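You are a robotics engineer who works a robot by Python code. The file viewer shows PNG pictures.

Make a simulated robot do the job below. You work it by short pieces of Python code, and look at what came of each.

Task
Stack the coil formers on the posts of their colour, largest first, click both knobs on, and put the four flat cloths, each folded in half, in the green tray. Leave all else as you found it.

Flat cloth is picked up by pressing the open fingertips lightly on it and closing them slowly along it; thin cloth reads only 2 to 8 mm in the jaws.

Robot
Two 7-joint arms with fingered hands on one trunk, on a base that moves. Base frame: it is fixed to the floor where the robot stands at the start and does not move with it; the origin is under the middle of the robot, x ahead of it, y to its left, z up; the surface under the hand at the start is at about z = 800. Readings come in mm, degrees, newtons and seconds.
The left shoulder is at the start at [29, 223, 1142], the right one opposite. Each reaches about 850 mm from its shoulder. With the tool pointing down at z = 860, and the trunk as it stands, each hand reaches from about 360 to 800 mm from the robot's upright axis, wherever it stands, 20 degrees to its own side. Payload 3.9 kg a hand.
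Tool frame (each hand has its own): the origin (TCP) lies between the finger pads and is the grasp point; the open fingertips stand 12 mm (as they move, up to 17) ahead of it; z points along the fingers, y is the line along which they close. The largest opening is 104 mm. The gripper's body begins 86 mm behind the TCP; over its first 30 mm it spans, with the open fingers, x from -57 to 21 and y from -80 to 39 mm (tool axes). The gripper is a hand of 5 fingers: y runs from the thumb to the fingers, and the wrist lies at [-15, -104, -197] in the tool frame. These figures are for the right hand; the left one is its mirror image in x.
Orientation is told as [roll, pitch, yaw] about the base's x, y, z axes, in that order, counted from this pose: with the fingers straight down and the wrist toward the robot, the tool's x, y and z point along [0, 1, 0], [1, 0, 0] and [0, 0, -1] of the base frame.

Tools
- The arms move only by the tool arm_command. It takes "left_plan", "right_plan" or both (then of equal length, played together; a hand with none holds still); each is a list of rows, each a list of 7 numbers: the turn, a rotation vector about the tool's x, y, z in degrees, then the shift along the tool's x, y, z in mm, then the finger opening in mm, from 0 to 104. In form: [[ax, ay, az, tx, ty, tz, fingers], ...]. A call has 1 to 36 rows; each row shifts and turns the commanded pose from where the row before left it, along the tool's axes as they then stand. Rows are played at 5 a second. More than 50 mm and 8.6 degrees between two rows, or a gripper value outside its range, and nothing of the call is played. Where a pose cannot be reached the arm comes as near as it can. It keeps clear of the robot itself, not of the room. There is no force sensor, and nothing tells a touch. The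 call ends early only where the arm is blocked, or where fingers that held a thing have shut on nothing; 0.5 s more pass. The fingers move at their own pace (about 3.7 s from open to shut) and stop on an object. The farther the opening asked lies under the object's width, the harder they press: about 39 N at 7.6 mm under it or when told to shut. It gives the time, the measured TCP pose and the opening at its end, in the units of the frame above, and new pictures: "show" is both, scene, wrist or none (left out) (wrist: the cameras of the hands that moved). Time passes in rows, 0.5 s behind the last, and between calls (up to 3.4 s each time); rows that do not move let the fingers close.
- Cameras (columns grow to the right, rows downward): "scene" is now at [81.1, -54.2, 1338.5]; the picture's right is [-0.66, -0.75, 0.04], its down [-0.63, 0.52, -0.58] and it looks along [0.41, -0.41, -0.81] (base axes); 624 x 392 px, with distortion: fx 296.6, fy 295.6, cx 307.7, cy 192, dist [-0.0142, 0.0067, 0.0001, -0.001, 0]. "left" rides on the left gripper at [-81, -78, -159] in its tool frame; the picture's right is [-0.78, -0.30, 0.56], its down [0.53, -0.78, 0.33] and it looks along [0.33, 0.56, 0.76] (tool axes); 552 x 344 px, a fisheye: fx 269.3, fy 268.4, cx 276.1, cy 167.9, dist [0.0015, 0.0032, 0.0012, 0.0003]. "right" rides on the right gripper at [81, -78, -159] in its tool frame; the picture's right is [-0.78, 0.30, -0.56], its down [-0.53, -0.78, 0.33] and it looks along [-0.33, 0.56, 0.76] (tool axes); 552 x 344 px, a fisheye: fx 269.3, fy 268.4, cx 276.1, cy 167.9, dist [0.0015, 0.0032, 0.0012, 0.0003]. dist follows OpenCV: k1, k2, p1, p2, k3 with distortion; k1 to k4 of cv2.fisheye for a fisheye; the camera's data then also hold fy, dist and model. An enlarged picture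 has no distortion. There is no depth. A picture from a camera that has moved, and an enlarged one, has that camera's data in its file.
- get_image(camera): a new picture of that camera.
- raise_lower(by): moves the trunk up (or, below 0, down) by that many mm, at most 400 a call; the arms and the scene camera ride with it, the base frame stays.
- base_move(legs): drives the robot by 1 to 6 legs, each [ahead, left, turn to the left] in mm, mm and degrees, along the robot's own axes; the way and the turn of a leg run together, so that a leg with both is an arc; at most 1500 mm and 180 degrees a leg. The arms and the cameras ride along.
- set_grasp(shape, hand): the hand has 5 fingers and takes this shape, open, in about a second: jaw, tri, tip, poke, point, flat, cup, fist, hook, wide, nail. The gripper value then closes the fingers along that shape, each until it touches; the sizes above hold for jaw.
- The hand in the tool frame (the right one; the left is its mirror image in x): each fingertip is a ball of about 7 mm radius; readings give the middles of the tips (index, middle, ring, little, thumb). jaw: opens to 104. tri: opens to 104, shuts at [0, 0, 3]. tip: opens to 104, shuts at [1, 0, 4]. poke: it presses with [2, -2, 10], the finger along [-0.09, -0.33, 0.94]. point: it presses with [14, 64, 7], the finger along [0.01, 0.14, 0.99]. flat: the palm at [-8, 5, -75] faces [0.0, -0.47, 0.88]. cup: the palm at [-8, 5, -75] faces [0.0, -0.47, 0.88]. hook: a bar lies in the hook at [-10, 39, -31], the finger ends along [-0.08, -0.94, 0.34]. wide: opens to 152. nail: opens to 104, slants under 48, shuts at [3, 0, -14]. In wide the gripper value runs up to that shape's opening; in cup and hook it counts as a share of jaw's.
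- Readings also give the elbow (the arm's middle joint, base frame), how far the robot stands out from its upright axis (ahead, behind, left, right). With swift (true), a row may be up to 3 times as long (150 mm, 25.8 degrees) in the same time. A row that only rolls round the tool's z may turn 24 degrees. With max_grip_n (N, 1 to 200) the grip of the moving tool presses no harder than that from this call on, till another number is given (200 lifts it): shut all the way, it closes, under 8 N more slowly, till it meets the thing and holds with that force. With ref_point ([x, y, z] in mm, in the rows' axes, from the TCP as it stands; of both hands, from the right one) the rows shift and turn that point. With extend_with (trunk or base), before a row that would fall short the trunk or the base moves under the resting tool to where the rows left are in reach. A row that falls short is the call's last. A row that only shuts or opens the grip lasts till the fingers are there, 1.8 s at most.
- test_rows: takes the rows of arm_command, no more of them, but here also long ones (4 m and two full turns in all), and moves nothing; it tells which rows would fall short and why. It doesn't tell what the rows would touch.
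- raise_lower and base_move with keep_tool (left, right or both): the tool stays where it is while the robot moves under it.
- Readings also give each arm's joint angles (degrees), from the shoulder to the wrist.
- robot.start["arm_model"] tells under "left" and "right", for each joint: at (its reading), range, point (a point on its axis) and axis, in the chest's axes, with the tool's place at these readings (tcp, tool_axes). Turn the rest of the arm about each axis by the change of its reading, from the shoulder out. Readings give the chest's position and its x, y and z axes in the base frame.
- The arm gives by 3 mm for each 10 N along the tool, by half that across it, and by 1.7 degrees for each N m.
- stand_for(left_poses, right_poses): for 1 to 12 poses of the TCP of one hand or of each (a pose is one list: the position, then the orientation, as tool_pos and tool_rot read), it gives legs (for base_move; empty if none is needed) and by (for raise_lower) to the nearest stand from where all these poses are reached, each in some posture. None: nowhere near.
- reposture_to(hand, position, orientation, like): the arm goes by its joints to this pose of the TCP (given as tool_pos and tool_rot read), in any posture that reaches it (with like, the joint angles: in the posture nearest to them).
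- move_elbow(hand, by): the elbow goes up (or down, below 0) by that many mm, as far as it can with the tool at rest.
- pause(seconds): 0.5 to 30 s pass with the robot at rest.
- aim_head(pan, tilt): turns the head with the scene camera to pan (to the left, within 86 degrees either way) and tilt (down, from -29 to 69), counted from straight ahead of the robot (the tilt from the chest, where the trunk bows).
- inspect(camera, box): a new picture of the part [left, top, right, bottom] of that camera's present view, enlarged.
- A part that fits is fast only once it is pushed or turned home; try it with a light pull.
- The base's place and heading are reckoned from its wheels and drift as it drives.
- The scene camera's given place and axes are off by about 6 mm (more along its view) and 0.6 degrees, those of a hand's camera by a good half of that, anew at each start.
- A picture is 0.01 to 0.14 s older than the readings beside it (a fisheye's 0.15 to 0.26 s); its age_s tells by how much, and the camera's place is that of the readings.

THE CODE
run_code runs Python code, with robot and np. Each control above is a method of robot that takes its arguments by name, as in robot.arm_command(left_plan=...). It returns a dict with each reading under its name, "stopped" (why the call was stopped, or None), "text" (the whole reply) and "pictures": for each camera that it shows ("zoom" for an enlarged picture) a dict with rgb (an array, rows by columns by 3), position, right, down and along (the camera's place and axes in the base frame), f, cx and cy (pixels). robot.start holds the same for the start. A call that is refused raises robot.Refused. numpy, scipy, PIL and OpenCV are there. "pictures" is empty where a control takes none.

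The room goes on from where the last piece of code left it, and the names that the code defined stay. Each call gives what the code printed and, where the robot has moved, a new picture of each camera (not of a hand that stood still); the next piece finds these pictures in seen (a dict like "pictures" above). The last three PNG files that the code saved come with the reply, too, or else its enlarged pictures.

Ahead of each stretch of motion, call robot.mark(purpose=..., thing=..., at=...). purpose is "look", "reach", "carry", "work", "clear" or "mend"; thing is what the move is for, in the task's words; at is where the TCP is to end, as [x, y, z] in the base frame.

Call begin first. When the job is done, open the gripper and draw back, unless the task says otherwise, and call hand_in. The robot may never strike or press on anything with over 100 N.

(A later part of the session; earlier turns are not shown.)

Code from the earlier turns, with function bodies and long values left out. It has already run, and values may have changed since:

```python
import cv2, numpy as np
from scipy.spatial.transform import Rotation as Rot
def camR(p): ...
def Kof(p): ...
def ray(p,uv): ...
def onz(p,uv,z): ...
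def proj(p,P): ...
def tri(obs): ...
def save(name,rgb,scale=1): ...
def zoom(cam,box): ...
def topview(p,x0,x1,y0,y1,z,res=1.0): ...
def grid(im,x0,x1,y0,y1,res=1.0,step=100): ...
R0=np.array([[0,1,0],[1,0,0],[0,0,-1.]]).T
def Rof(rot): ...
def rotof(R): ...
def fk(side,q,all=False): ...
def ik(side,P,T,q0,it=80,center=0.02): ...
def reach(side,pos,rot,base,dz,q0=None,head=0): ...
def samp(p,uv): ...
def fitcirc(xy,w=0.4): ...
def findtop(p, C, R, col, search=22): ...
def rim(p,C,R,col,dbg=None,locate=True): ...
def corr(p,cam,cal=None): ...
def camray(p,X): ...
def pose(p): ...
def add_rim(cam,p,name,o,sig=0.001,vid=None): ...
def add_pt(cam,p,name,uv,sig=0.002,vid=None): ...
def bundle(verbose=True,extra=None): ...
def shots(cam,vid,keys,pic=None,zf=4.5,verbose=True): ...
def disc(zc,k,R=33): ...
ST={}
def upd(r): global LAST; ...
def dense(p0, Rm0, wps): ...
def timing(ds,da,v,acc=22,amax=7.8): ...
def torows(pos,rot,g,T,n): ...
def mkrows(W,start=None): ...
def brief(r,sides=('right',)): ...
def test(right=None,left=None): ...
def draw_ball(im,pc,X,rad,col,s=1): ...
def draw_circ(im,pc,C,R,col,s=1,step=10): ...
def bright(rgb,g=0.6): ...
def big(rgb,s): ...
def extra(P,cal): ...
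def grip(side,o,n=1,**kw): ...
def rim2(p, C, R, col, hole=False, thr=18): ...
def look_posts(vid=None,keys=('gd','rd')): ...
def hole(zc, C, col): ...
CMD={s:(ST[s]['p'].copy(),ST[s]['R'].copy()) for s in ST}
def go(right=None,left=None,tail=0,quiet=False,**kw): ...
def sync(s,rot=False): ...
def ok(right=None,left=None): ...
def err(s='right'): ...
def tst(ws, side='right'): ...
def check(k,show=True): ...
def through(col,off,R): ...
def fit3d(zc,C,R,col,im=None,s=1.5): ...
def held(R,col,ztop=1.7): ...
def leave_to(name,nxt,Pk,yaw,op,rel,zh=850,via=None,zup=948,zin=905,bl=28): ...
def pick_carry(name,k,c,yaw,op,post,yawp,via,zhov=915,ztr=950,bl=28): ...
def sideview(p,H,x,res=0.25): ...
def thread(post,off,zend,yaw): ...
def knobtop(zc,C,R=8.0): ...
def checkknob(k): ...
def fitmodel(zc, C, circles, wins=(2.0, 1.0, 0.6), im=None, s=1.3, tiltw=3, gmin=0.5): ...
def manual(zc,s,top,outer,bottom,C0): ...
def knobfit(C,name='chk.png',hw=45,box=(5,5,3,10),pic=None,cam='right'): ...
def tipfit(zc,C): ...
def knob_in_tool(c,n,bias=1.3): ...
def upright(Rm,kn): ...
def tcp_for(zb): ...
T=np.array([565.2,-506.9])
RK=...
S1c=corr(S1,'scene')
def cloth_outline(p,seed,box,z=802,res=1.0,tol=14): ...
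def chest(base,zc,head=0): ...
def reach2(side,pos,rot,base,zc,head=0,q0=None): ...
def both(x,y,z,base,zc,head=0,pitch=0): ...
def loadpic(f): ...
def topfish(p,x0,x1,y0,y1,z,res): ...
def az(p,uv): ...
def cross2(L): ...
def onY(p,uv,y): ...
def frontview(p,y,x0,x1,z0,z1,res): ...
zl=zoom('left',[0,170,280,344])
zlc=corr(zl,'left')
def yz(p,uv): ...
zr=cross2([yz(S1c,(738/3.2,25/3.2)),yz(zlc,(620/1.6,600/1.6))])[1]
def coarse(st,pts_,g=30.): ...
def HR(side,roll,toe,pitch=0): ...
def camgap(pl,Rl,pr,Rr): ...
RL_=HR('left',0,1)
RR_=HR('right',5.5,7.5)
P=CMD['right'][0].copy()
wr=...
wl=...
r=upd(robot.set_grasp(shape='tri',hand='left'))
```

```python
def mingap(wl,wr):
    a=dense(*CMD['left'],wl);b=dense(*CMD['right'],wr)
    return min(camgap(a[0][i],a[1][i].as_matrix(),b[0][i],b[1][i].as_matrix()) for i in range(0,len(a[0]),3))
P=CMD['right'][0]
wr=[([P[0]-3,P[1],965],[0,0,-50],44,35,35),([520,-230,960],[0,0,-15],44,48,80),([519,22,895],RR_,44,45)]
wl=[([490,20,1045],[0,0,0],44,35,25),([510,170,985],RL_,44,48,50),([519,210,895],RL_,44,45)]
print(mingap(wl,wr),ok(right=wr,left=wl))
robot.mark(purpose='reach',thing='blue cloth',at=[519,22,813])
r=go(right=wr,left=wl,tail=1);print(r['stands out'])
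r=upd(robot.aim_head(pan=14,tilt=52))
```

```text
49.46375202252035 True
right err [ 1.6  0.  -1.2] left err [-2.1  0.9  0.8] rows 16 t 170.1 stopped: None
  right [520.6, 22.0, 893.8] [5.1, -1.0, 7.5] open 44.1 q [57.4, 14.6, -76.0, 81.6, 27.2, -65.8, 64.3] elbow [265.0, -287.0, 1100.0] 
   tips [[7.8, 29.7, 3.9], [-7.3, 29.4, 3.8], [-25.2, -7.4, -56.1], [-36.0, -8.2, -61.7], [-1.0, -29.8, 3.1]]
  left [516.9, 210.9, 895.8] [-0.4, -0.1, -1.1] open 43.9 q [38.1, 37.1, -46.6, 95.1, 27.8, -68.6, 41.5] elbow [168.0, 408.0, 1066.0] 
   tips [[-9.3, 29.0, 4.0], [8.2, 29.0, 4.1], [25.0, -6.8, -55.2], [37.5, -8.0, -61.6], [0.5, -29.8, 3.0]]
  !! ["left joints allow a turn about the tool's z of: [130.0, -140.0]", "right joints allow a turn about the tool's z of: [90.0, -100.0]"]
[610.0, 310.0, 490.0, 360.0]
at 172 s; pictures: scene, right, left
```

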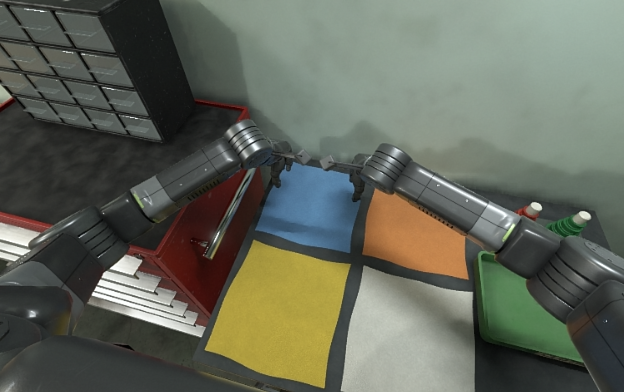

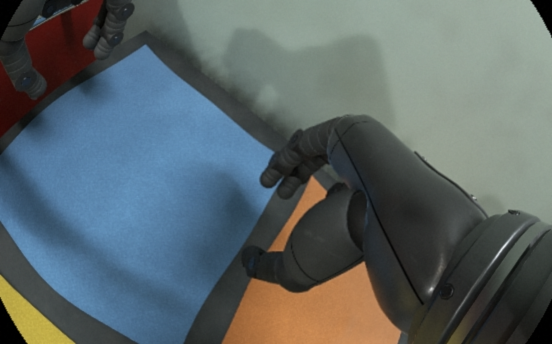

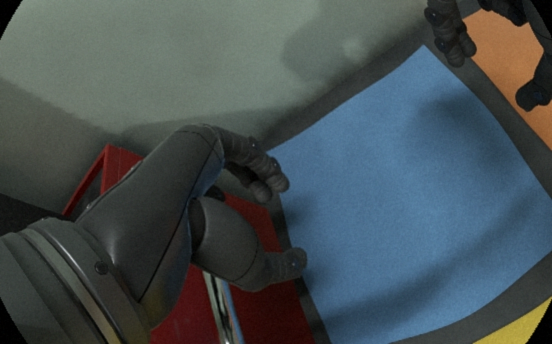

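```python
def pred(side,pos,Rm,q0=None,center=0.0):
    ch=np.array(LAST['chest position']);ca=np.array(LAST['chest axes']).T
    q,e,a,m,pts_=ik(side,ca.T@(np.array(pos,float)-ch),ca.T@Rm,q0 if q0 is not None else ST[side]['q'],center=center);return q,e,ch+pts_@ca.T
for cen in(0,0.02):
    q,e,J=pred('left',[519,212,810],RL_,center=cen);print(q,e,'elbow',J[3],'wrist',J[5])
    seg=J[3]+np.linspace(0,1,50)[:,None]*(J[5]-J[3]);d=np.linalg.norm(np.c_[np.maximum(217-seg[:,0],0),np.maximum(350-seg[:,1],0),np.maximum(seg[:,2]-970,0)],axis=1);print('forearm axis to cabinet',d.min())
def pic(cam): return corr(robot.get_image(camera=cam)['pictures'][cam],cam)
bx=(350,690,-40,320)
ims=[grid(bright(topfish(pic(c_),*bx,802,0.7),.75),*bx,0.7,50) for c_ in('left','right')]
save('a.png',np.hstack(ims))
ZHd=zoom('scene',[180,110,380,270]);save('b.png',bright(ZHd['rgb'],.7),1.6)
```

```text
[ 33.6  32.8 -49.3  83.5  21.8 -56.8  41.8] 4.930982292108147e-13 elbow [ 160.   389.8 1039.7] wrist [ 414.8  228.8 1007.3]
forearm axis to cabinet 60.50751929071001
[ 34.2  33.3 -50.5  83.5  22.1 -56.6  42.6] 1.530555893832145e-13 elbow [ 161.6  391.8 1042.3] wrist [ 414.8  228.8 1007.3]
forearm axis to cabinet 61.966598851692034
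at 172 s; pictures: a.png, b.png
```

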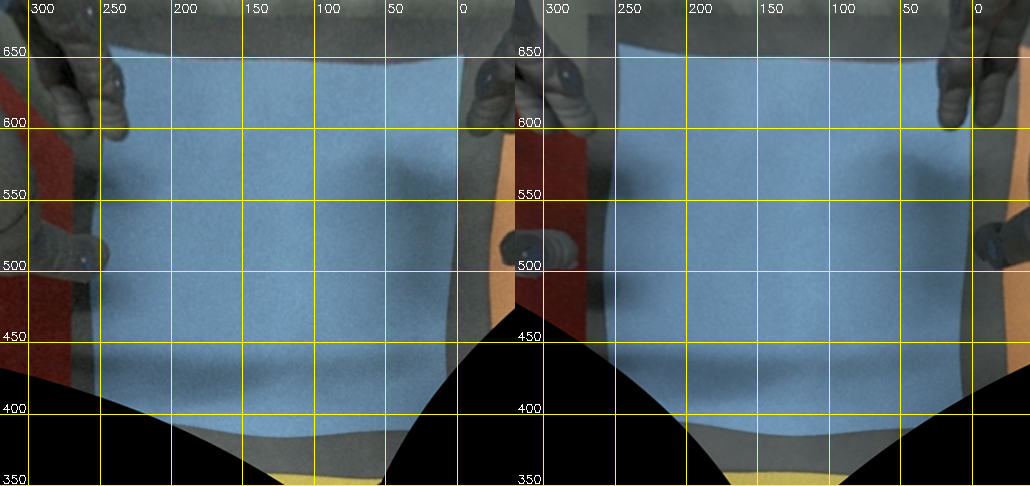

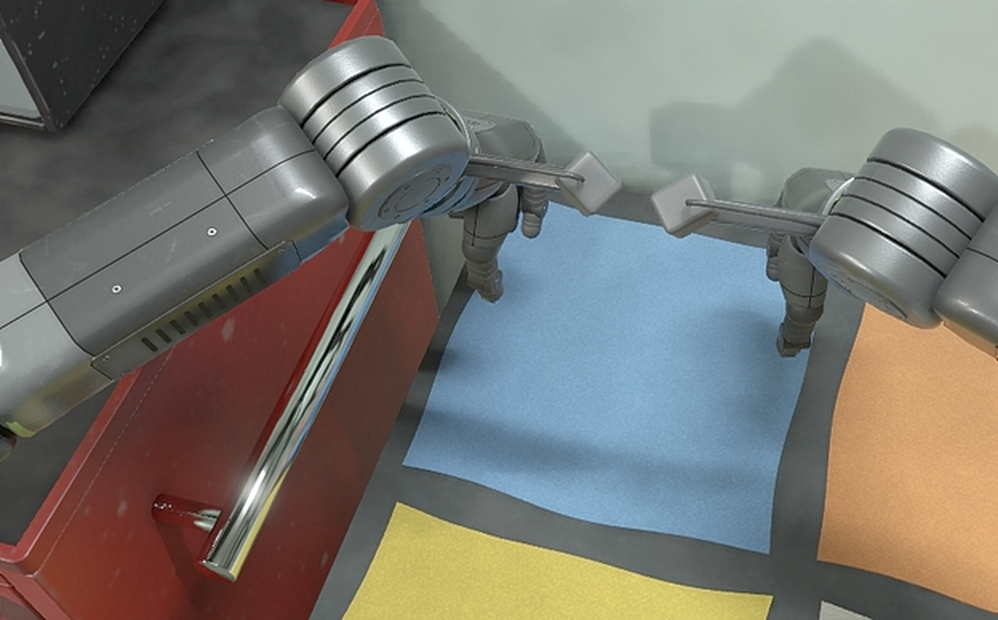

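```python
def go(right=None,left=None,tail=0,quiet=False,**kw):
    W={s:w for s,w in(('right',right),('left',left)) if w}
    start={s:(CMD[s][0],CMD[s][1]) for s in W};rows=mkrows(W,start)
    for k in rows: rows[k]+= [[0]*6+[rows[k][-1][6]]]*tail
    n=len(list(rows.values())[0]);assert n<=36,n
    r=upd(robot.arm_command(**rows,**kw))
    for s,w in W.items():
        P=np.array(w[-1][0],float);Rm=Rof(w[-1][1]) if np.ndim(w[-1][1])==1 else w[-1][1]
        CMD[s]=(P,Rm)
        if r['stopped'] or np.linalg.norm(P-ST[s]['p'])>20: CMD[s]=(ST[s]['p'].copy(),ST[s]['R'].copy());print('CMD reset',s)
        if not quiet:print(s,'err',ST[s]['p']-P,end=' ')
    if not quiet:print('rows',n,end=' ');brief(r,list(W))
    return r
robot.mark(purpose='reach',thing='blue cloth',at=[521,212,813])
r=upd(robot.move_elbow(hand='left',by=45));brief(r,['left'])
for s in('left','right'):CMD[s]=(ST[s]['p'].copy(),CMD[s][1])
PL=np.array([521.5,211,0]);PR=np.array([519,24,0])
r=go(left=[(PL+[0,0,830],RL_,44,22),(PL+[0,0,816],RL_,44,8)],right=[(PR+[0,0,830],RR_,44,22),(PR+[0,0,816],RR_,44,8)],tail=1)
def hands(name='h.png'):
    a=zoom('left',[225,140,365,300]);b=zoom('right',[187,140,327,300]);save(name,np.hstack([bright(a['rgb'],.7),bright(b['rgb'],.7)]));return a,b
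hands();save('b.png',bright(zoom('scene',[200,120,390,270])['rgb'],.7),1.6)
```

```text
t 173.1 stopped: None
  left [517.1, 211.8, 896.0] [-0.4, -0.1, -1.0] open 43.9 q [50.0, 43.3, -65.1, 95.2, 33.2, -62.7, 52.7] elbow [189.0, 434.0, 1115.0] 
   tips [[-9.3, 29.0, 4.0], [8.2, 29.0, 4.1], [25.0, -6.8, -55.2], [37.5, -8.0, -61.6], [0.5, -29.8, 3.0]]
right err [ 0.  -0.6 -0.2] left err [-0.3 -0.8 -0.2] rows 7 t 174.9 stopped: None
  right [519.0, 23.4, 815.8] [5.1, -1.0, 7.5] open 44.1 q [51.9, 11.6, -78.9, 71.4, 21.7, -55.9, 65.9] elbow [249.1, -270.0, 1072.0] 
   tips [[7.8, 29.7, 3.9], [-7.3, 29.4, 3.8], [-25.2, -7.4, -56.1], [-36.0, -8.2, -61.7], [-1.0, -29.8, 3.1]]
  left [521.2, 210.2, 815.8] [-0.4, -0.1, -1.1] open 43.9 q [44.0, 38.3, -66.2, 84.1, 26.9, -52.9, 52.9] elbow [183.0, 411.0, 1082.0] 
   tips [[-9.3, 29.0, 4.0], [8.2, 29.0, 4.1], [25.0, -6.8, -55.2], [37.5, -8.0, -61.6], [0.5, -29.8, 3.0]]
  !! ["left joints allow a turn about the tool's z of: [100.0, -120.0]", "right joints allow a turn about the tool's z of: [70.0, -40.0]"]
at 175 s; pictures: scene, right, left, h.png, b.png
```

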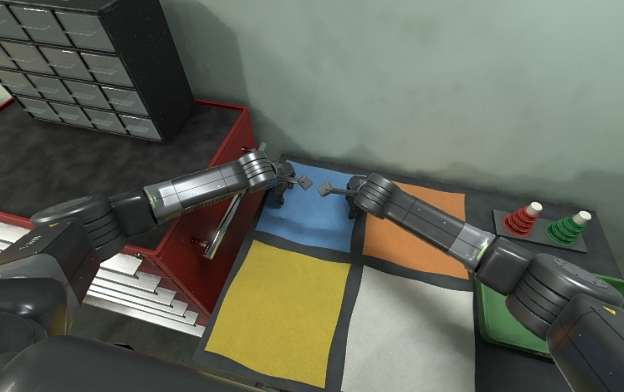

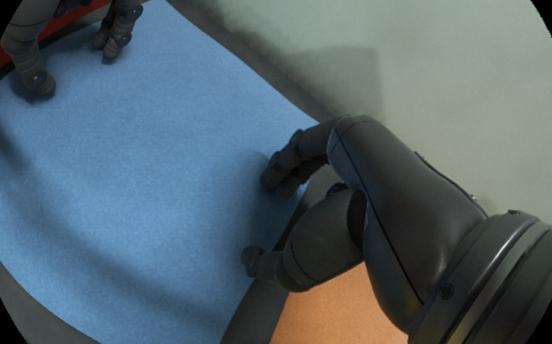

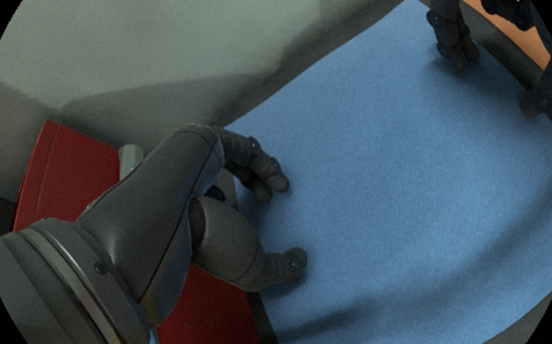

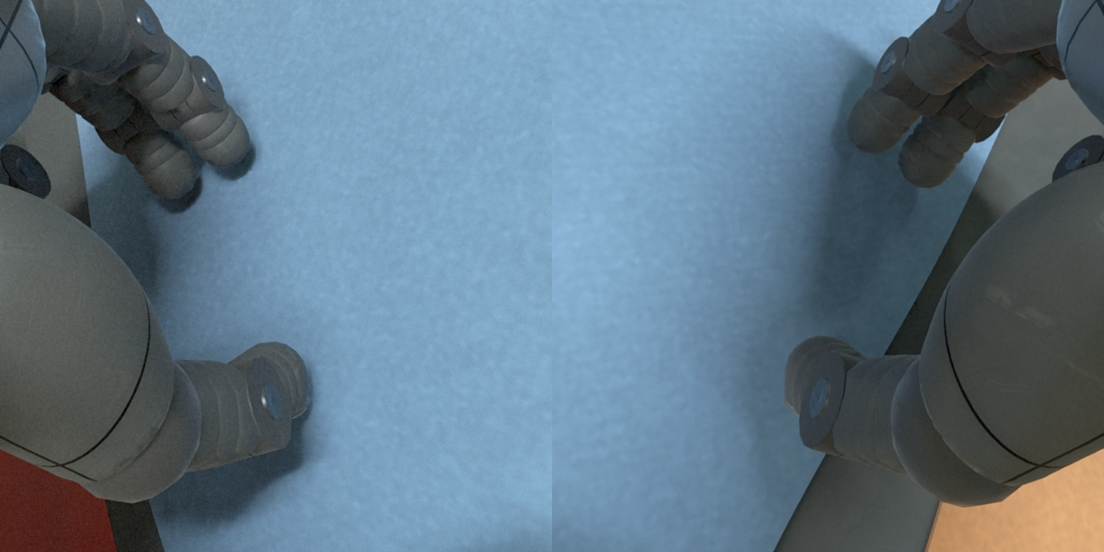

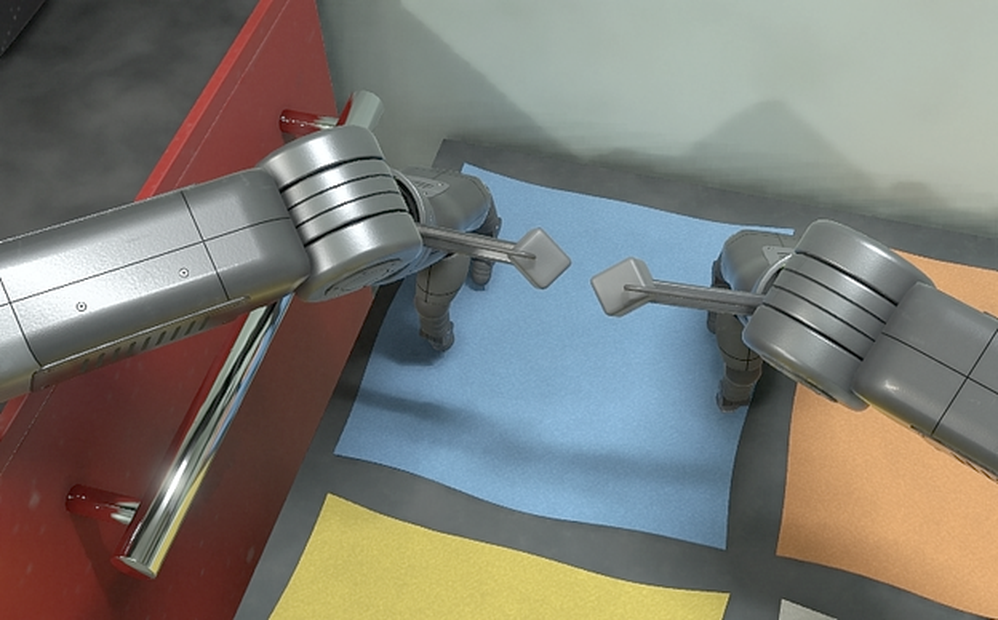

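```python
robot.mark(purpose='work',thing='blue cloth',at=[519,24,812])
r=go(left=[(PL+[0,0,810.5],RL_,44,3)],right=[(PR+[0,0,810.5],RR_,44,3)],max_grip_n=15)
hands();
```

```text
right err [0.5 0.2 2.4] left err [-0.1 -0.4  1.8] rows 2 t 175.8 stopped: None
  right [519.5, 24.2, 812.9] [5.2, -1.1, 7.5] open 44.5 q [51.7, 11.2, -78.9, 70.5, 21.5, -55.1, 65.7] elbow [248.0, -268.0, 1071.0] 
   tips [[7.8, 29.7, 3.9], [-8.5, 29.5, 3.6], [-25.2, -7.4, -56.1], [-36.0, -8.2, -61.7], [-1.0, -29.8, 3.1]]
  left [521.4, 210.6, 812.3] [-0.4, -0.2, -1.1] open 44.1 q [43.7, 38.0, -66.2, 83.4, 26.6, -52.2, 52.8] elbow [183.0, 410.0, 1080.0] 
   tips [[-9.3, 29.0, 4.0], [8.2, 29.0, 4.1], [25.0, -6.8, -55.2], [37.5, -8.0, -61.6], [0.5, -29.8, 3.0]]
  !! ["left joints allow a turn about the tool's z of: [100.0, -110.0]", "right joints allow a turn about the tool's z of: [70.0, -40.0]"]
at 176 s; pictures: scene, left, h.png
```

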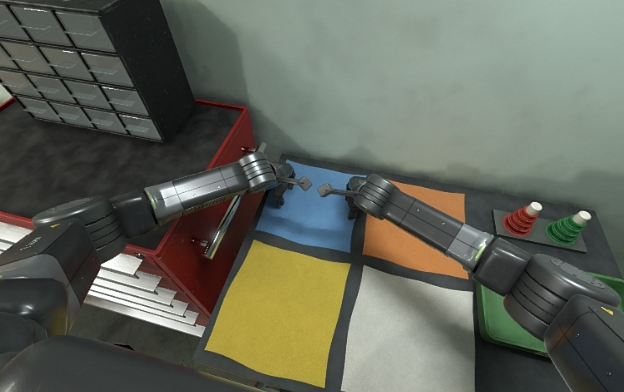

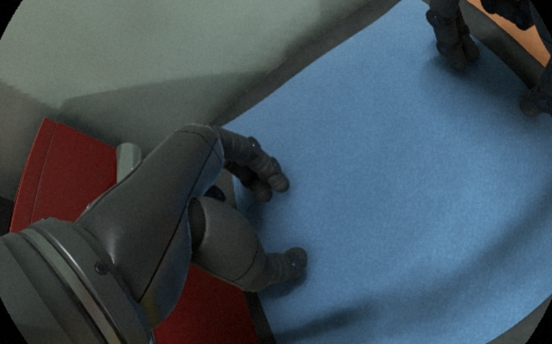

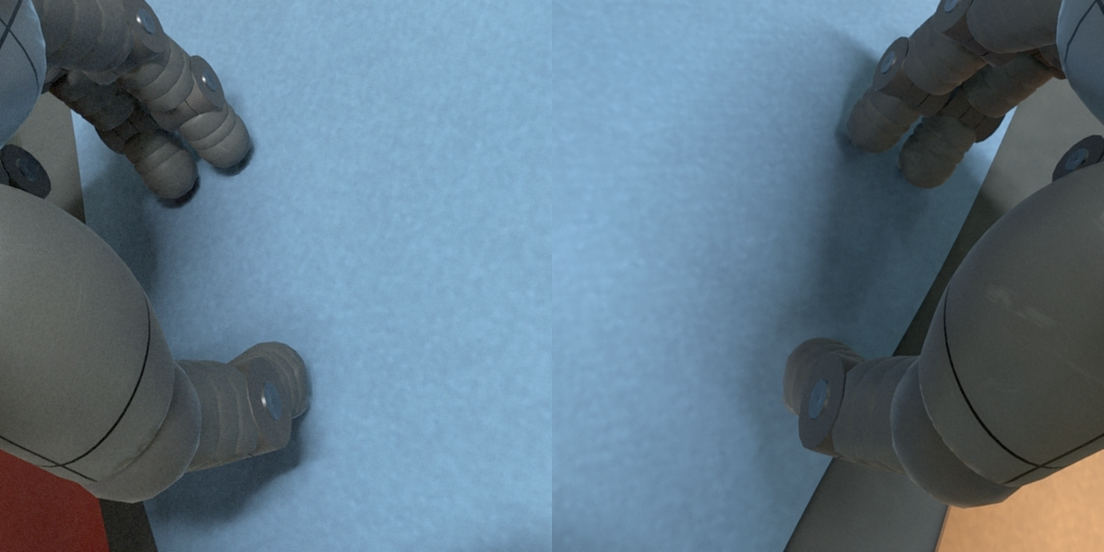

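```python
def close2(seq,**kw):
    rows=[[0]*6+[float(o)] for o in seq];r=upd(robot.arm_command(left_plan=rows,right_plan=rows,**kw));brief(r,['left','right']);print('err',err('left'),err('right'));return r
r=close2([40,36,32,28,24])
hands();save('b.png',bright(zoom('scene',[200,120,390,270])['rgb'],.7),1.6)
```

```text
t 178.7 stopped: None
  left [520.9, 210.7, 812.7] [-0.4, -0.2, -1.1] open 22.9 q [43.7, 38.0, -66.2, 83.5, 26.6, -52.3, 52.9] elbow [183.0, 410.0, 1080.0] 
   tips [[-9.2, 19.0, 3.8], [9.5, 18.7, 4.4], [25.3, -7.5, -55.8], [36.3, -8.4, -61.4], [-0.3, -21.3, 2.6]]
  right [518.7, 23.3, 811.1] [5.1, -0.8, 7.5] open 17.6 q [51.6, 11.2, -78.9, 70.2, 21.8, -55.1, 65.6] elbow [248.0, -268.0, 1070.0] 
   tips [[8.4, 13.5, 3.1], [-8.8, 12.8, 1.9], [-25.0, -6.4, -62.8], [-36.9, -5.6, -68.7], [-0.2, -7.4, 0.9]]
  !! ["left joints allow a turn about the tool's z of: [100.0, -110.0]", "right joints allow a turn about the tool's z of: [70.0, -40.0]"]
err [-0.6 -0.3  2.2] [-0.3 -0.7  0.6]
at 179 s; pictures: scene, right, left, h.png, b.png
```

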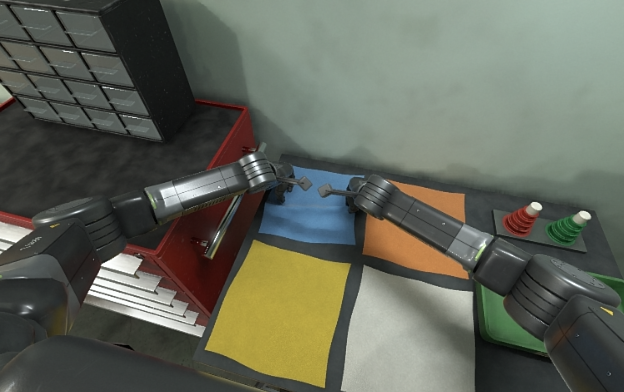

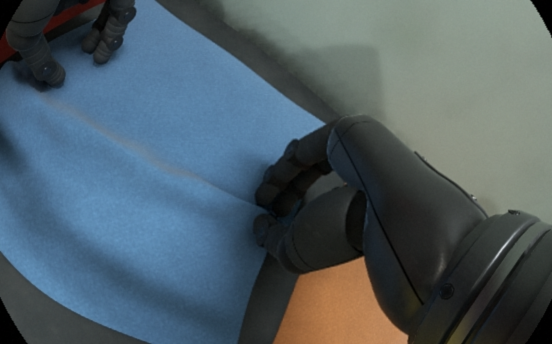

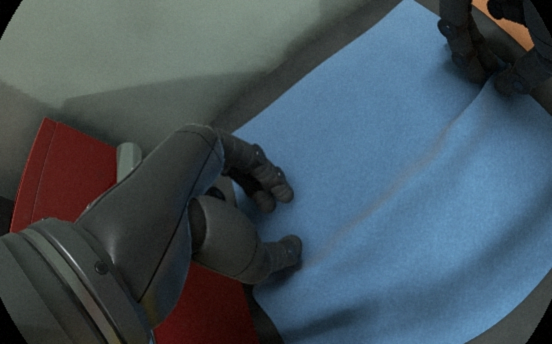

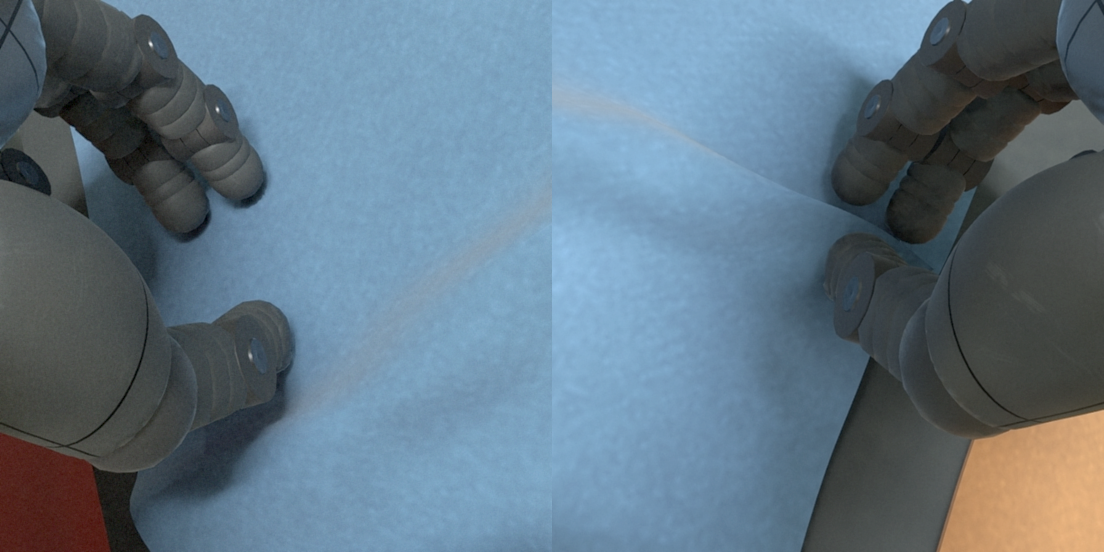

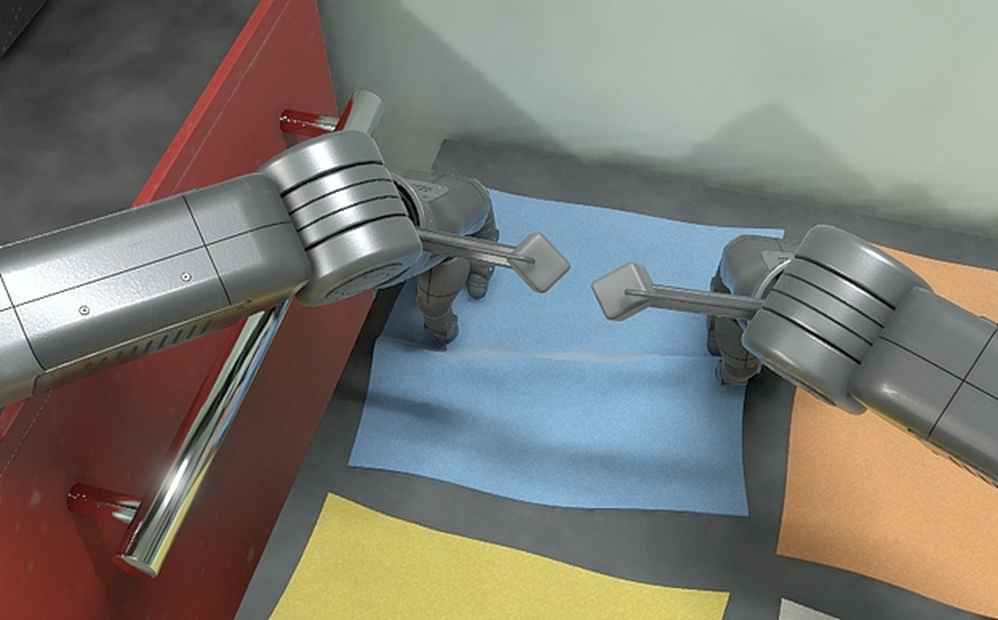

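```python
bx=(370,690,-40,300)
ZS_=corr(zoom('scene',[240,140,390,260]),'scene')
ims=[grid(bright(topfish(p_,*bx,802,0.7),.75),*bx,0.7,50) for p_ in(pic('left'),pic('right'),ZS_)]
save('a.png',np.hstack(ims))
a=zoom('right',[0,10,130,130]);b=zoom('left',[420,0,552,130]);save('b.png',np.hstack([bright(a['rgb'],.6),bright(b['rgb'],.6)]),1.3)
```

```text
at 179 s; pictures: a.png, b.png
```

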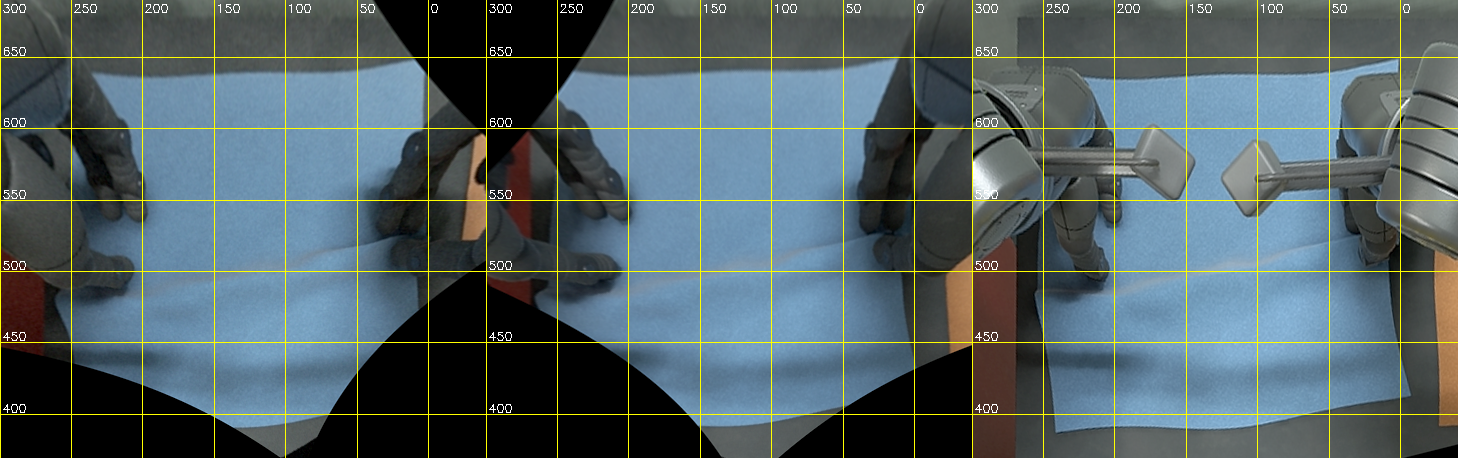

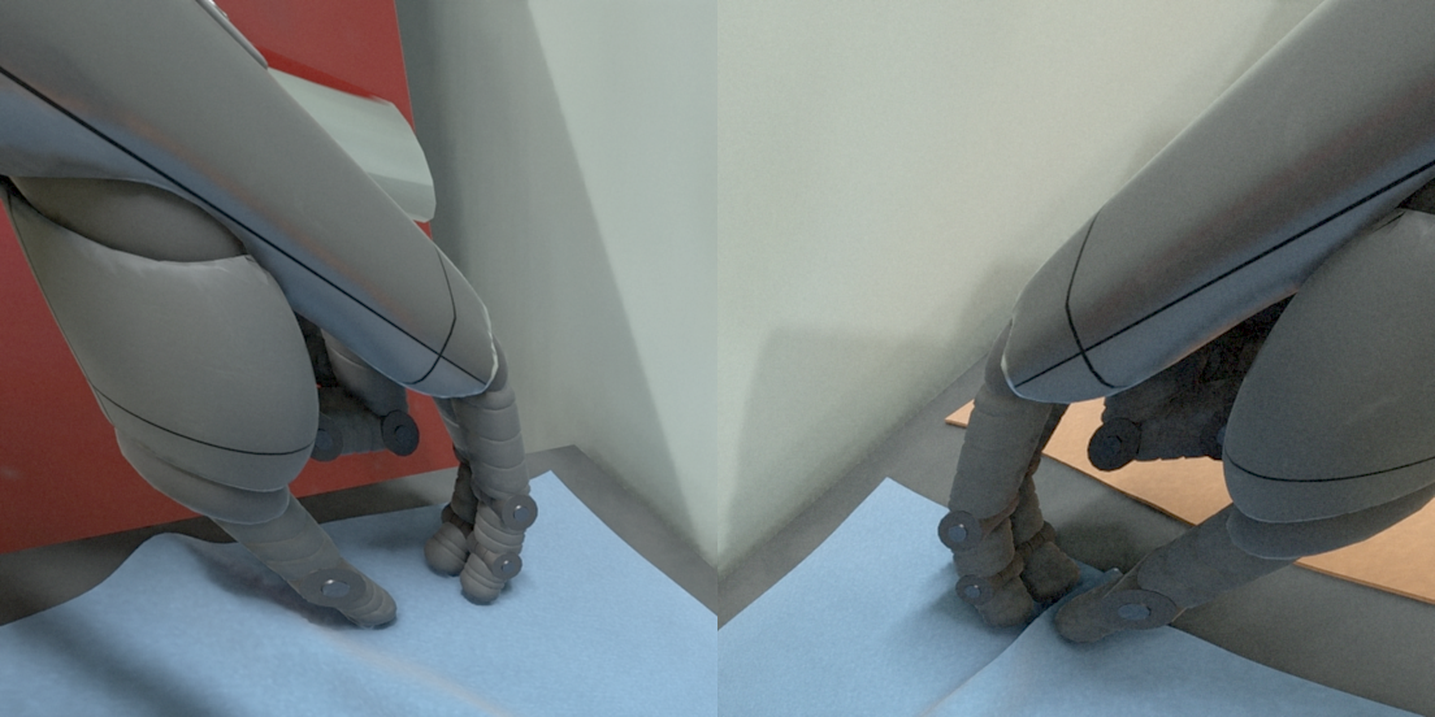

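```python
r=upd(robot.pause(seconds=0.5));brief(r,['left','right']);print(err('left'),err('right'))
a=zoom('right',[0,10,130,130]);b=zoom('left',[460,30,552,120]);save('b.png',np.hstack([bright(a['rgb'],.6),bright(b['rgb'],.6)]),1.3)
```

```text
t 179.2 stopped: None
  left [521.1, 210.7, 812.7] [-0.4, -0.2, -1.1] open 22.9 q [43.7, 38.0, -66.2, 83.4, 26.6, -52.3, 52.9] elbow [183.0, 410.0, 1080.0] 
   tips [[-9.2, 19.0, 3.8], [9.5, 18.7, 4.4], [25.3, -7.5, -55.8], [36.3, -8.4, -61.4], [-0.3, -21.3, 2.6]]
  right [519.3, 23.3, 812.0] [5.2, -0.8, 7.5] open 13.7 q [51.7, 11.2, -78.9, 70.2, 21.8, -55.1, 65.5] elbow [248.0, -268.0, 1071.0] 
   tips [[8.8, 15.5, 4.1], [-8.5, 12.4, 2.9], [-24.9, -5.4, -60.4], [-35.4, -7.1, -65.8], [0.2, -8.9, 2.0]]
[-0.4 -0.3  2.2] [ 0.3 -0.7  1.5]
at 179 s; pictures: scene, right, b.png
```

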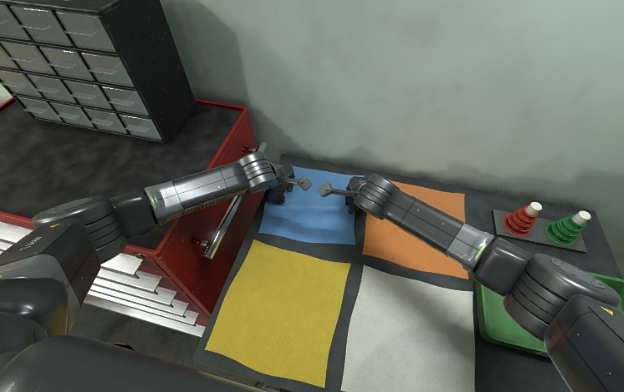

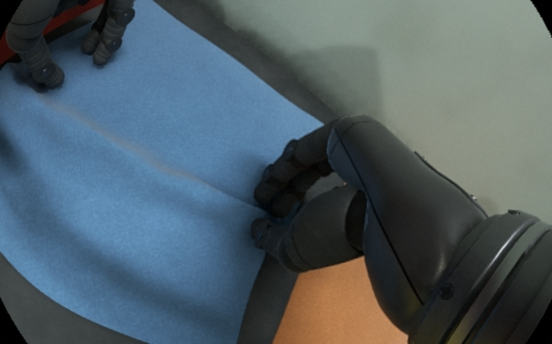

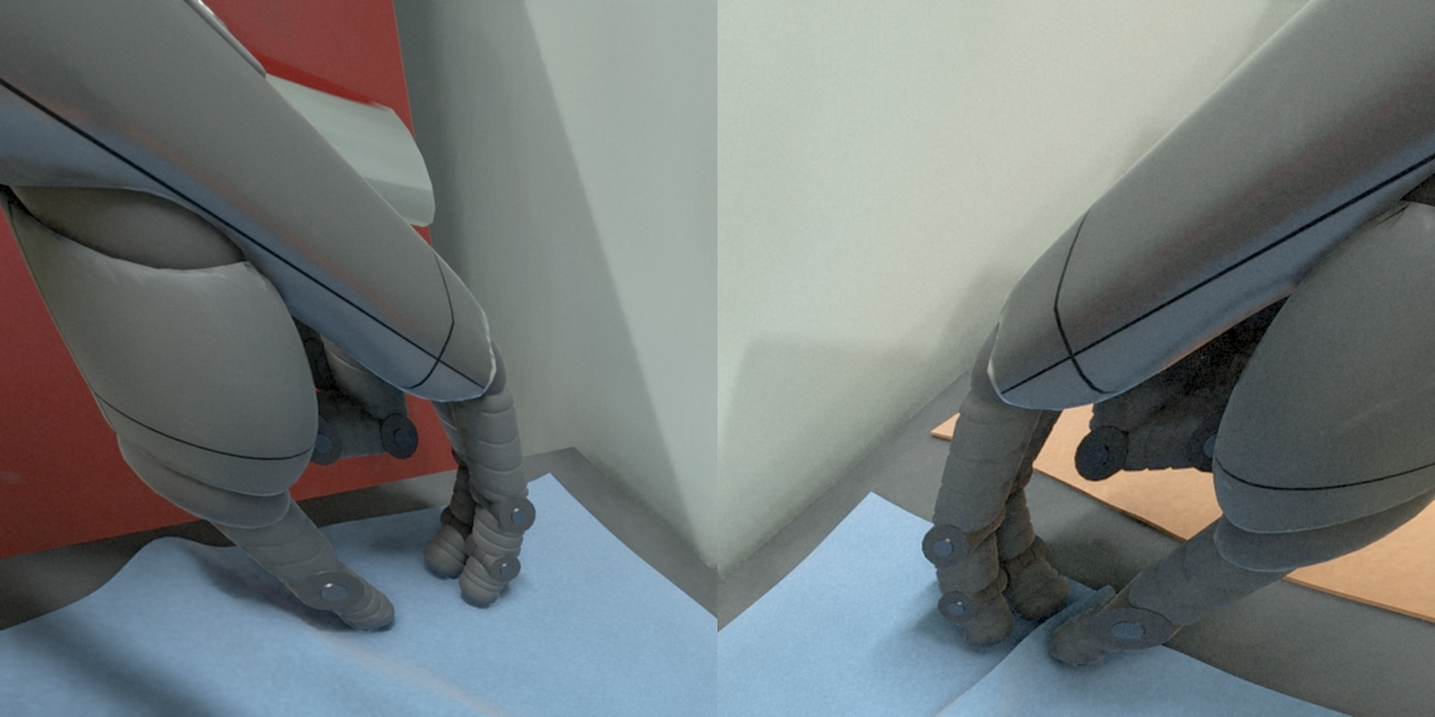

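```python
RL_=HR('left',0,1,-0.9);RR_=HR('right',5.5,7.5,0.2)
robot.mark(purpose='mend',thing='blue cloth',at=[527,25,826])
r=go(left=[([519,211,826],RL_,30,6),([512,211,830],RL_,72,6)],right=[([520,24,826],RR_,30,6),([527,25,830],RR_,62,6)],tail=5)
def edges(nm_seed,ys,bx,zs=802,cams=('left','right','scene'),show=None):
    ims=[]
    for cam in cams:
        p=pic(cam)
        if cam=='scene':
            uv=proj(p,np.array([[bx[0],bx[2],zs],[bx[0],bx[3],zs],[bx[1],bx[2],zs],[bx[1],bx[3],zs]],float))
            p=corr(zoom('scene',[max(uv[:,0].min(),0),max(uv[:,1].min(),0),min(uv[:,0].max(),624),min(uv[:,1].max(),392)]),'scene')
        ims.append(grid(bright(topfish(p,*bx,zs,0.6),.75),*bx,0.6,50))
    save(show or 'a.png',np.hstack(ims))
edges(None,None,(370,690,-30,290))
a=zoom('right',[0,10,130,130]);b=zoom('left',[440,10,552,130]);save('b.png',np.hstack([bright(a['rgb'],.6),bright(b['rgb'],.6)]),1.2)
```

```text
right err [ 0.  -0.3 -0.1] left err [ 0.2 -0.4  0. ] rows 9 t 181.1 stopped: None
  right [527.0, 24.7, 829.9] [5.2, -0.7, 7.5] open 61.7 q [53.2, 11.2, -77.9, 71.1, 23.6, -56.8, 64.1] elbow [254.0, -268.0, 1079.0] 
   tips [[9.1, 38.3, 3.8], [-8.8, 38.3, 4.4], [-24.9, -7.5, -54.6], [-35.7, -8.0, -62.4], [-0.1, -39.6, 3.1]]
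  left [512.2, 210.6, 830.0] [-0.2, -0.9, -1.1] open 73.1 q [44.2, 40.5, -66.9, 88.7, 25.9, -54.7, 55.2] elbow [179.0, 421.0, 1088.0] 
   tips [[-9.2, 43.3, 3.5], [7.2, 42.8, 4.1], [25.3, -7.5, -55.8], [36.3, -8.4, -61.4], [-0.4, -44.0, 2.7]]
  !! ["left joints allow a turn about the tool's z of: [110.0, -130.0]", "right joints allow a turn about the tool's z of: [70.0, -40.0]"]
at 181 s; pictures: scene, right, left, a.png, b.png
```

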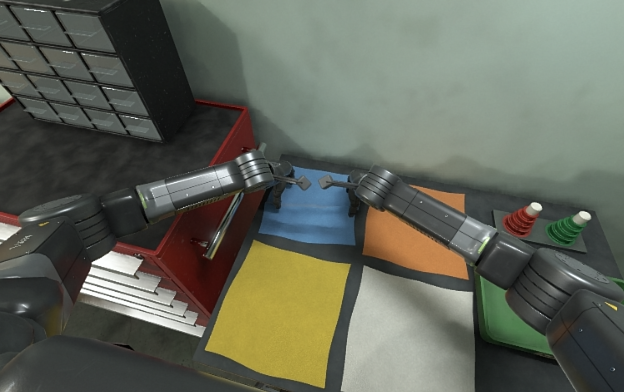

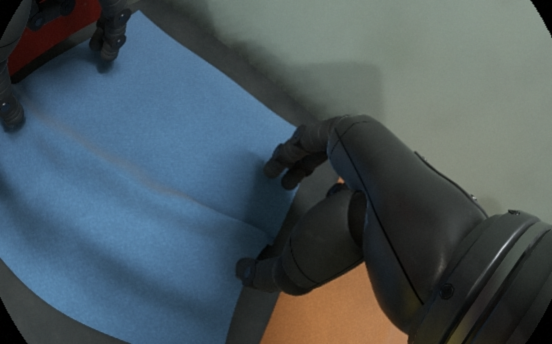

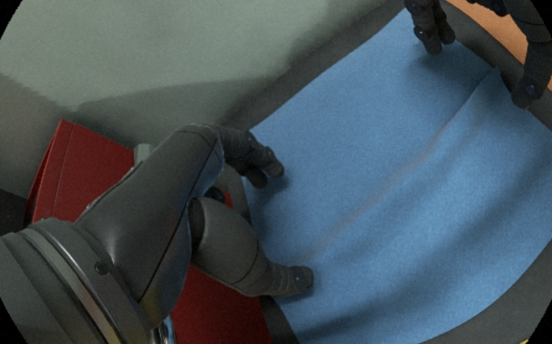

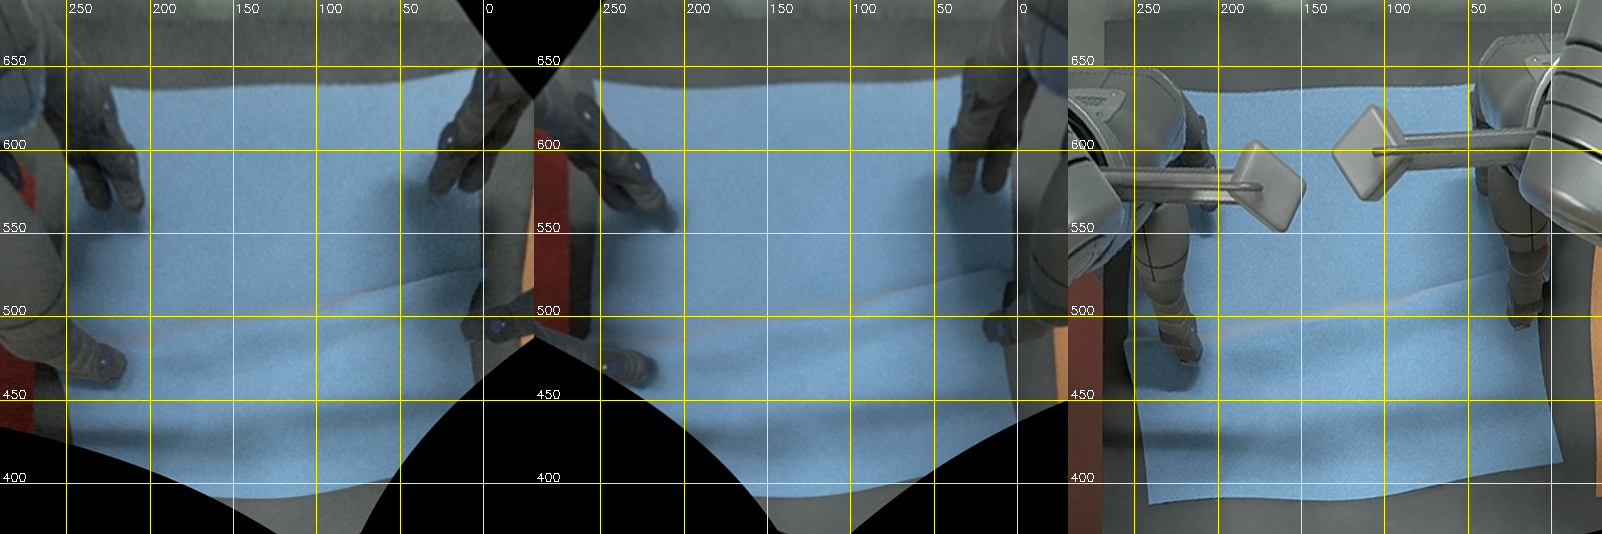

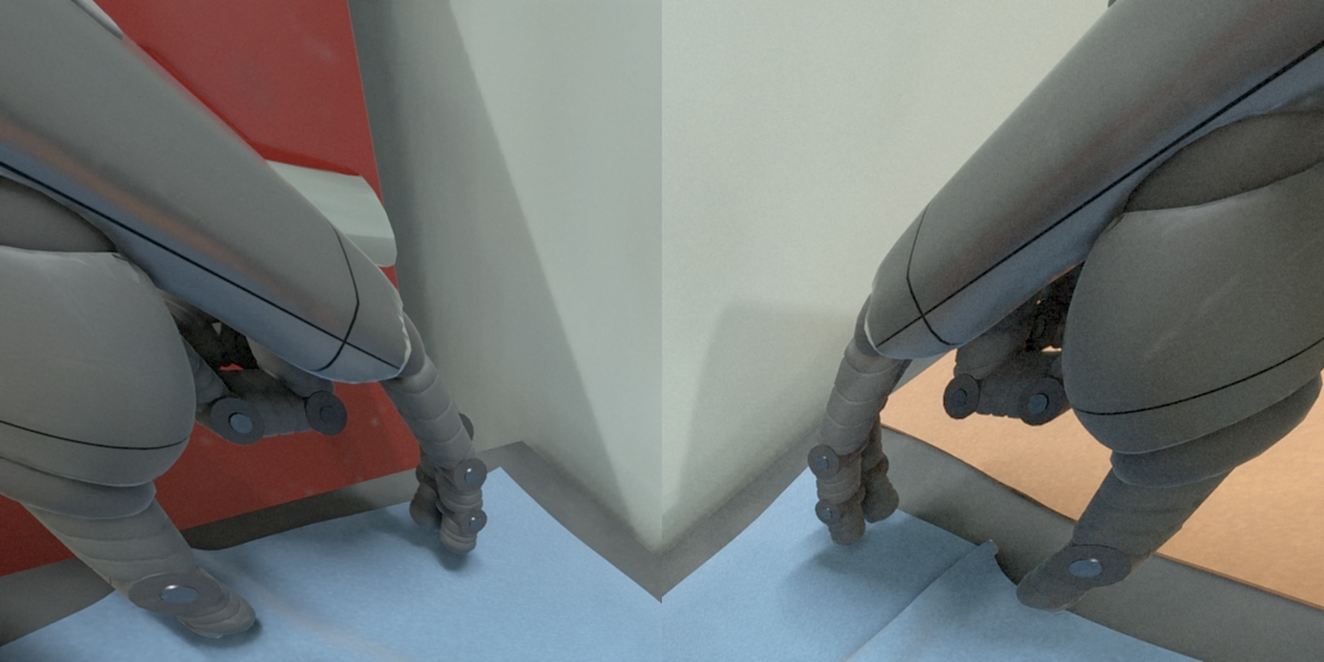

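```python
PL=np.array([513,211,0]);PR=np.array([527,25,0])
robot.mark(purpose='work',thing='blue cloth',at=[527,25,812])
r=go(left=[(PL+[0,0,809.3],RL_,72,6)],right=[(PR+[0,0,809.7],RR_,62,6)],max_grip_n=8)
def close2(sl,sr,**kw):
    r=upd(robot.arm_command(left_plan=[[0]*6+[float(o)] for o in sl],right_plan=[[0]*6+[float(o)] for o in sr],**kw));brief(r,['left','right']);print('err',err('left'),err('right'));return r
r=close2([68,64,60,56,52,48],[59,55,52,48,45,41])
edges(None,None,(370,690,-30,290))
a=zoom('right',[0,10,130,130]);b=zoom('left',[440,10,552,130]);save('b.png',np.hstack([bright(a['rgb'],.6),bright(b['rgb'],.6)]),1.2)
```

```text
right err [ 0.5 -0.2  2.9] left err [-0.2 -0.9  2.8] rows 4 t 182.4 stopped: None
  right [527.5, 24.8, 812.6] [5.2, -0.8, 7.5] open 61.9 q [51.9, 10.0, -78.0, 67.5, 22.6, -54.0, 63.8] elbow [250.0, -261.0, 1073.0] 
   tips [[9.1, 38.3, 3.8], [-9.3, 37.6, 3.5], [-24.9, -7.5, -54.6], [-35.7, -8.0, -62.4], [-0.1, -39.6, 3.1]]
  left [512.8, 210.1, 812.1] [-0.3, -0.8, -1.1] open 72.9 q [43.0, 39.0, -67.0, 85.5, 24.8, -52.3, 55.1] elbow [178.0, 415.0, 1081.0] 
   tips [[-9.2, 43.3, 3.5], [8.9, 42.1, 4.4], [25.3, -7.5, -55.8], [36.3, -8.4, -61.4], [1.1, -44.0, 3.2]]
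  !! ["left joints allow a turn about the tool's z of: [30.0, -120.0]", "right joints allow a turn about the tool's z of: [70.0, -40.0]"]
t 185.5 stopped: None
  left [513.0, 210.2, 812.3] [-0.3, -0.7, -1.2] open 45.4 q [43.1, 39.1, -67.1, 85.6, 24.9, -52.4, 55.0] elbow [178.0, 415.0, 1081.0] 
   tips [[-9.2, 29.4, 3.7], [9.0, 30.6, 4.3], [24.6, -7.1, -57.1], [36.0, -8.3, -62.8], [0.2, -32.0, 3.0]]
  right [528.4, 25.5, 812.2] [5.2, -1.1, 7.6] open 33.6 q [51.9, 9.9, -78.0, 67.5, 22.2, -53.8, 64.0] elbow [250.0, -261.0, 1072.0] 
   tips [[8.9, 22.6, 3.4], [-8.4, 23.8, 2.5], [-25.5, -5.5, -63.0], [-37.7, -6.8, -68.1], [0.2, -19.7, 2.3]]
  !! ["left joints allow a turn about the tool's z of: [30.0, -120.0]", "right joints allow a turn about the tool's z of: [70.0, -40.0]"]
err [ 0.  -0.8  3. ] [1.4 0.5 2.5]
at 186 s; pictures: scene, right, left, a.png, b.png
```

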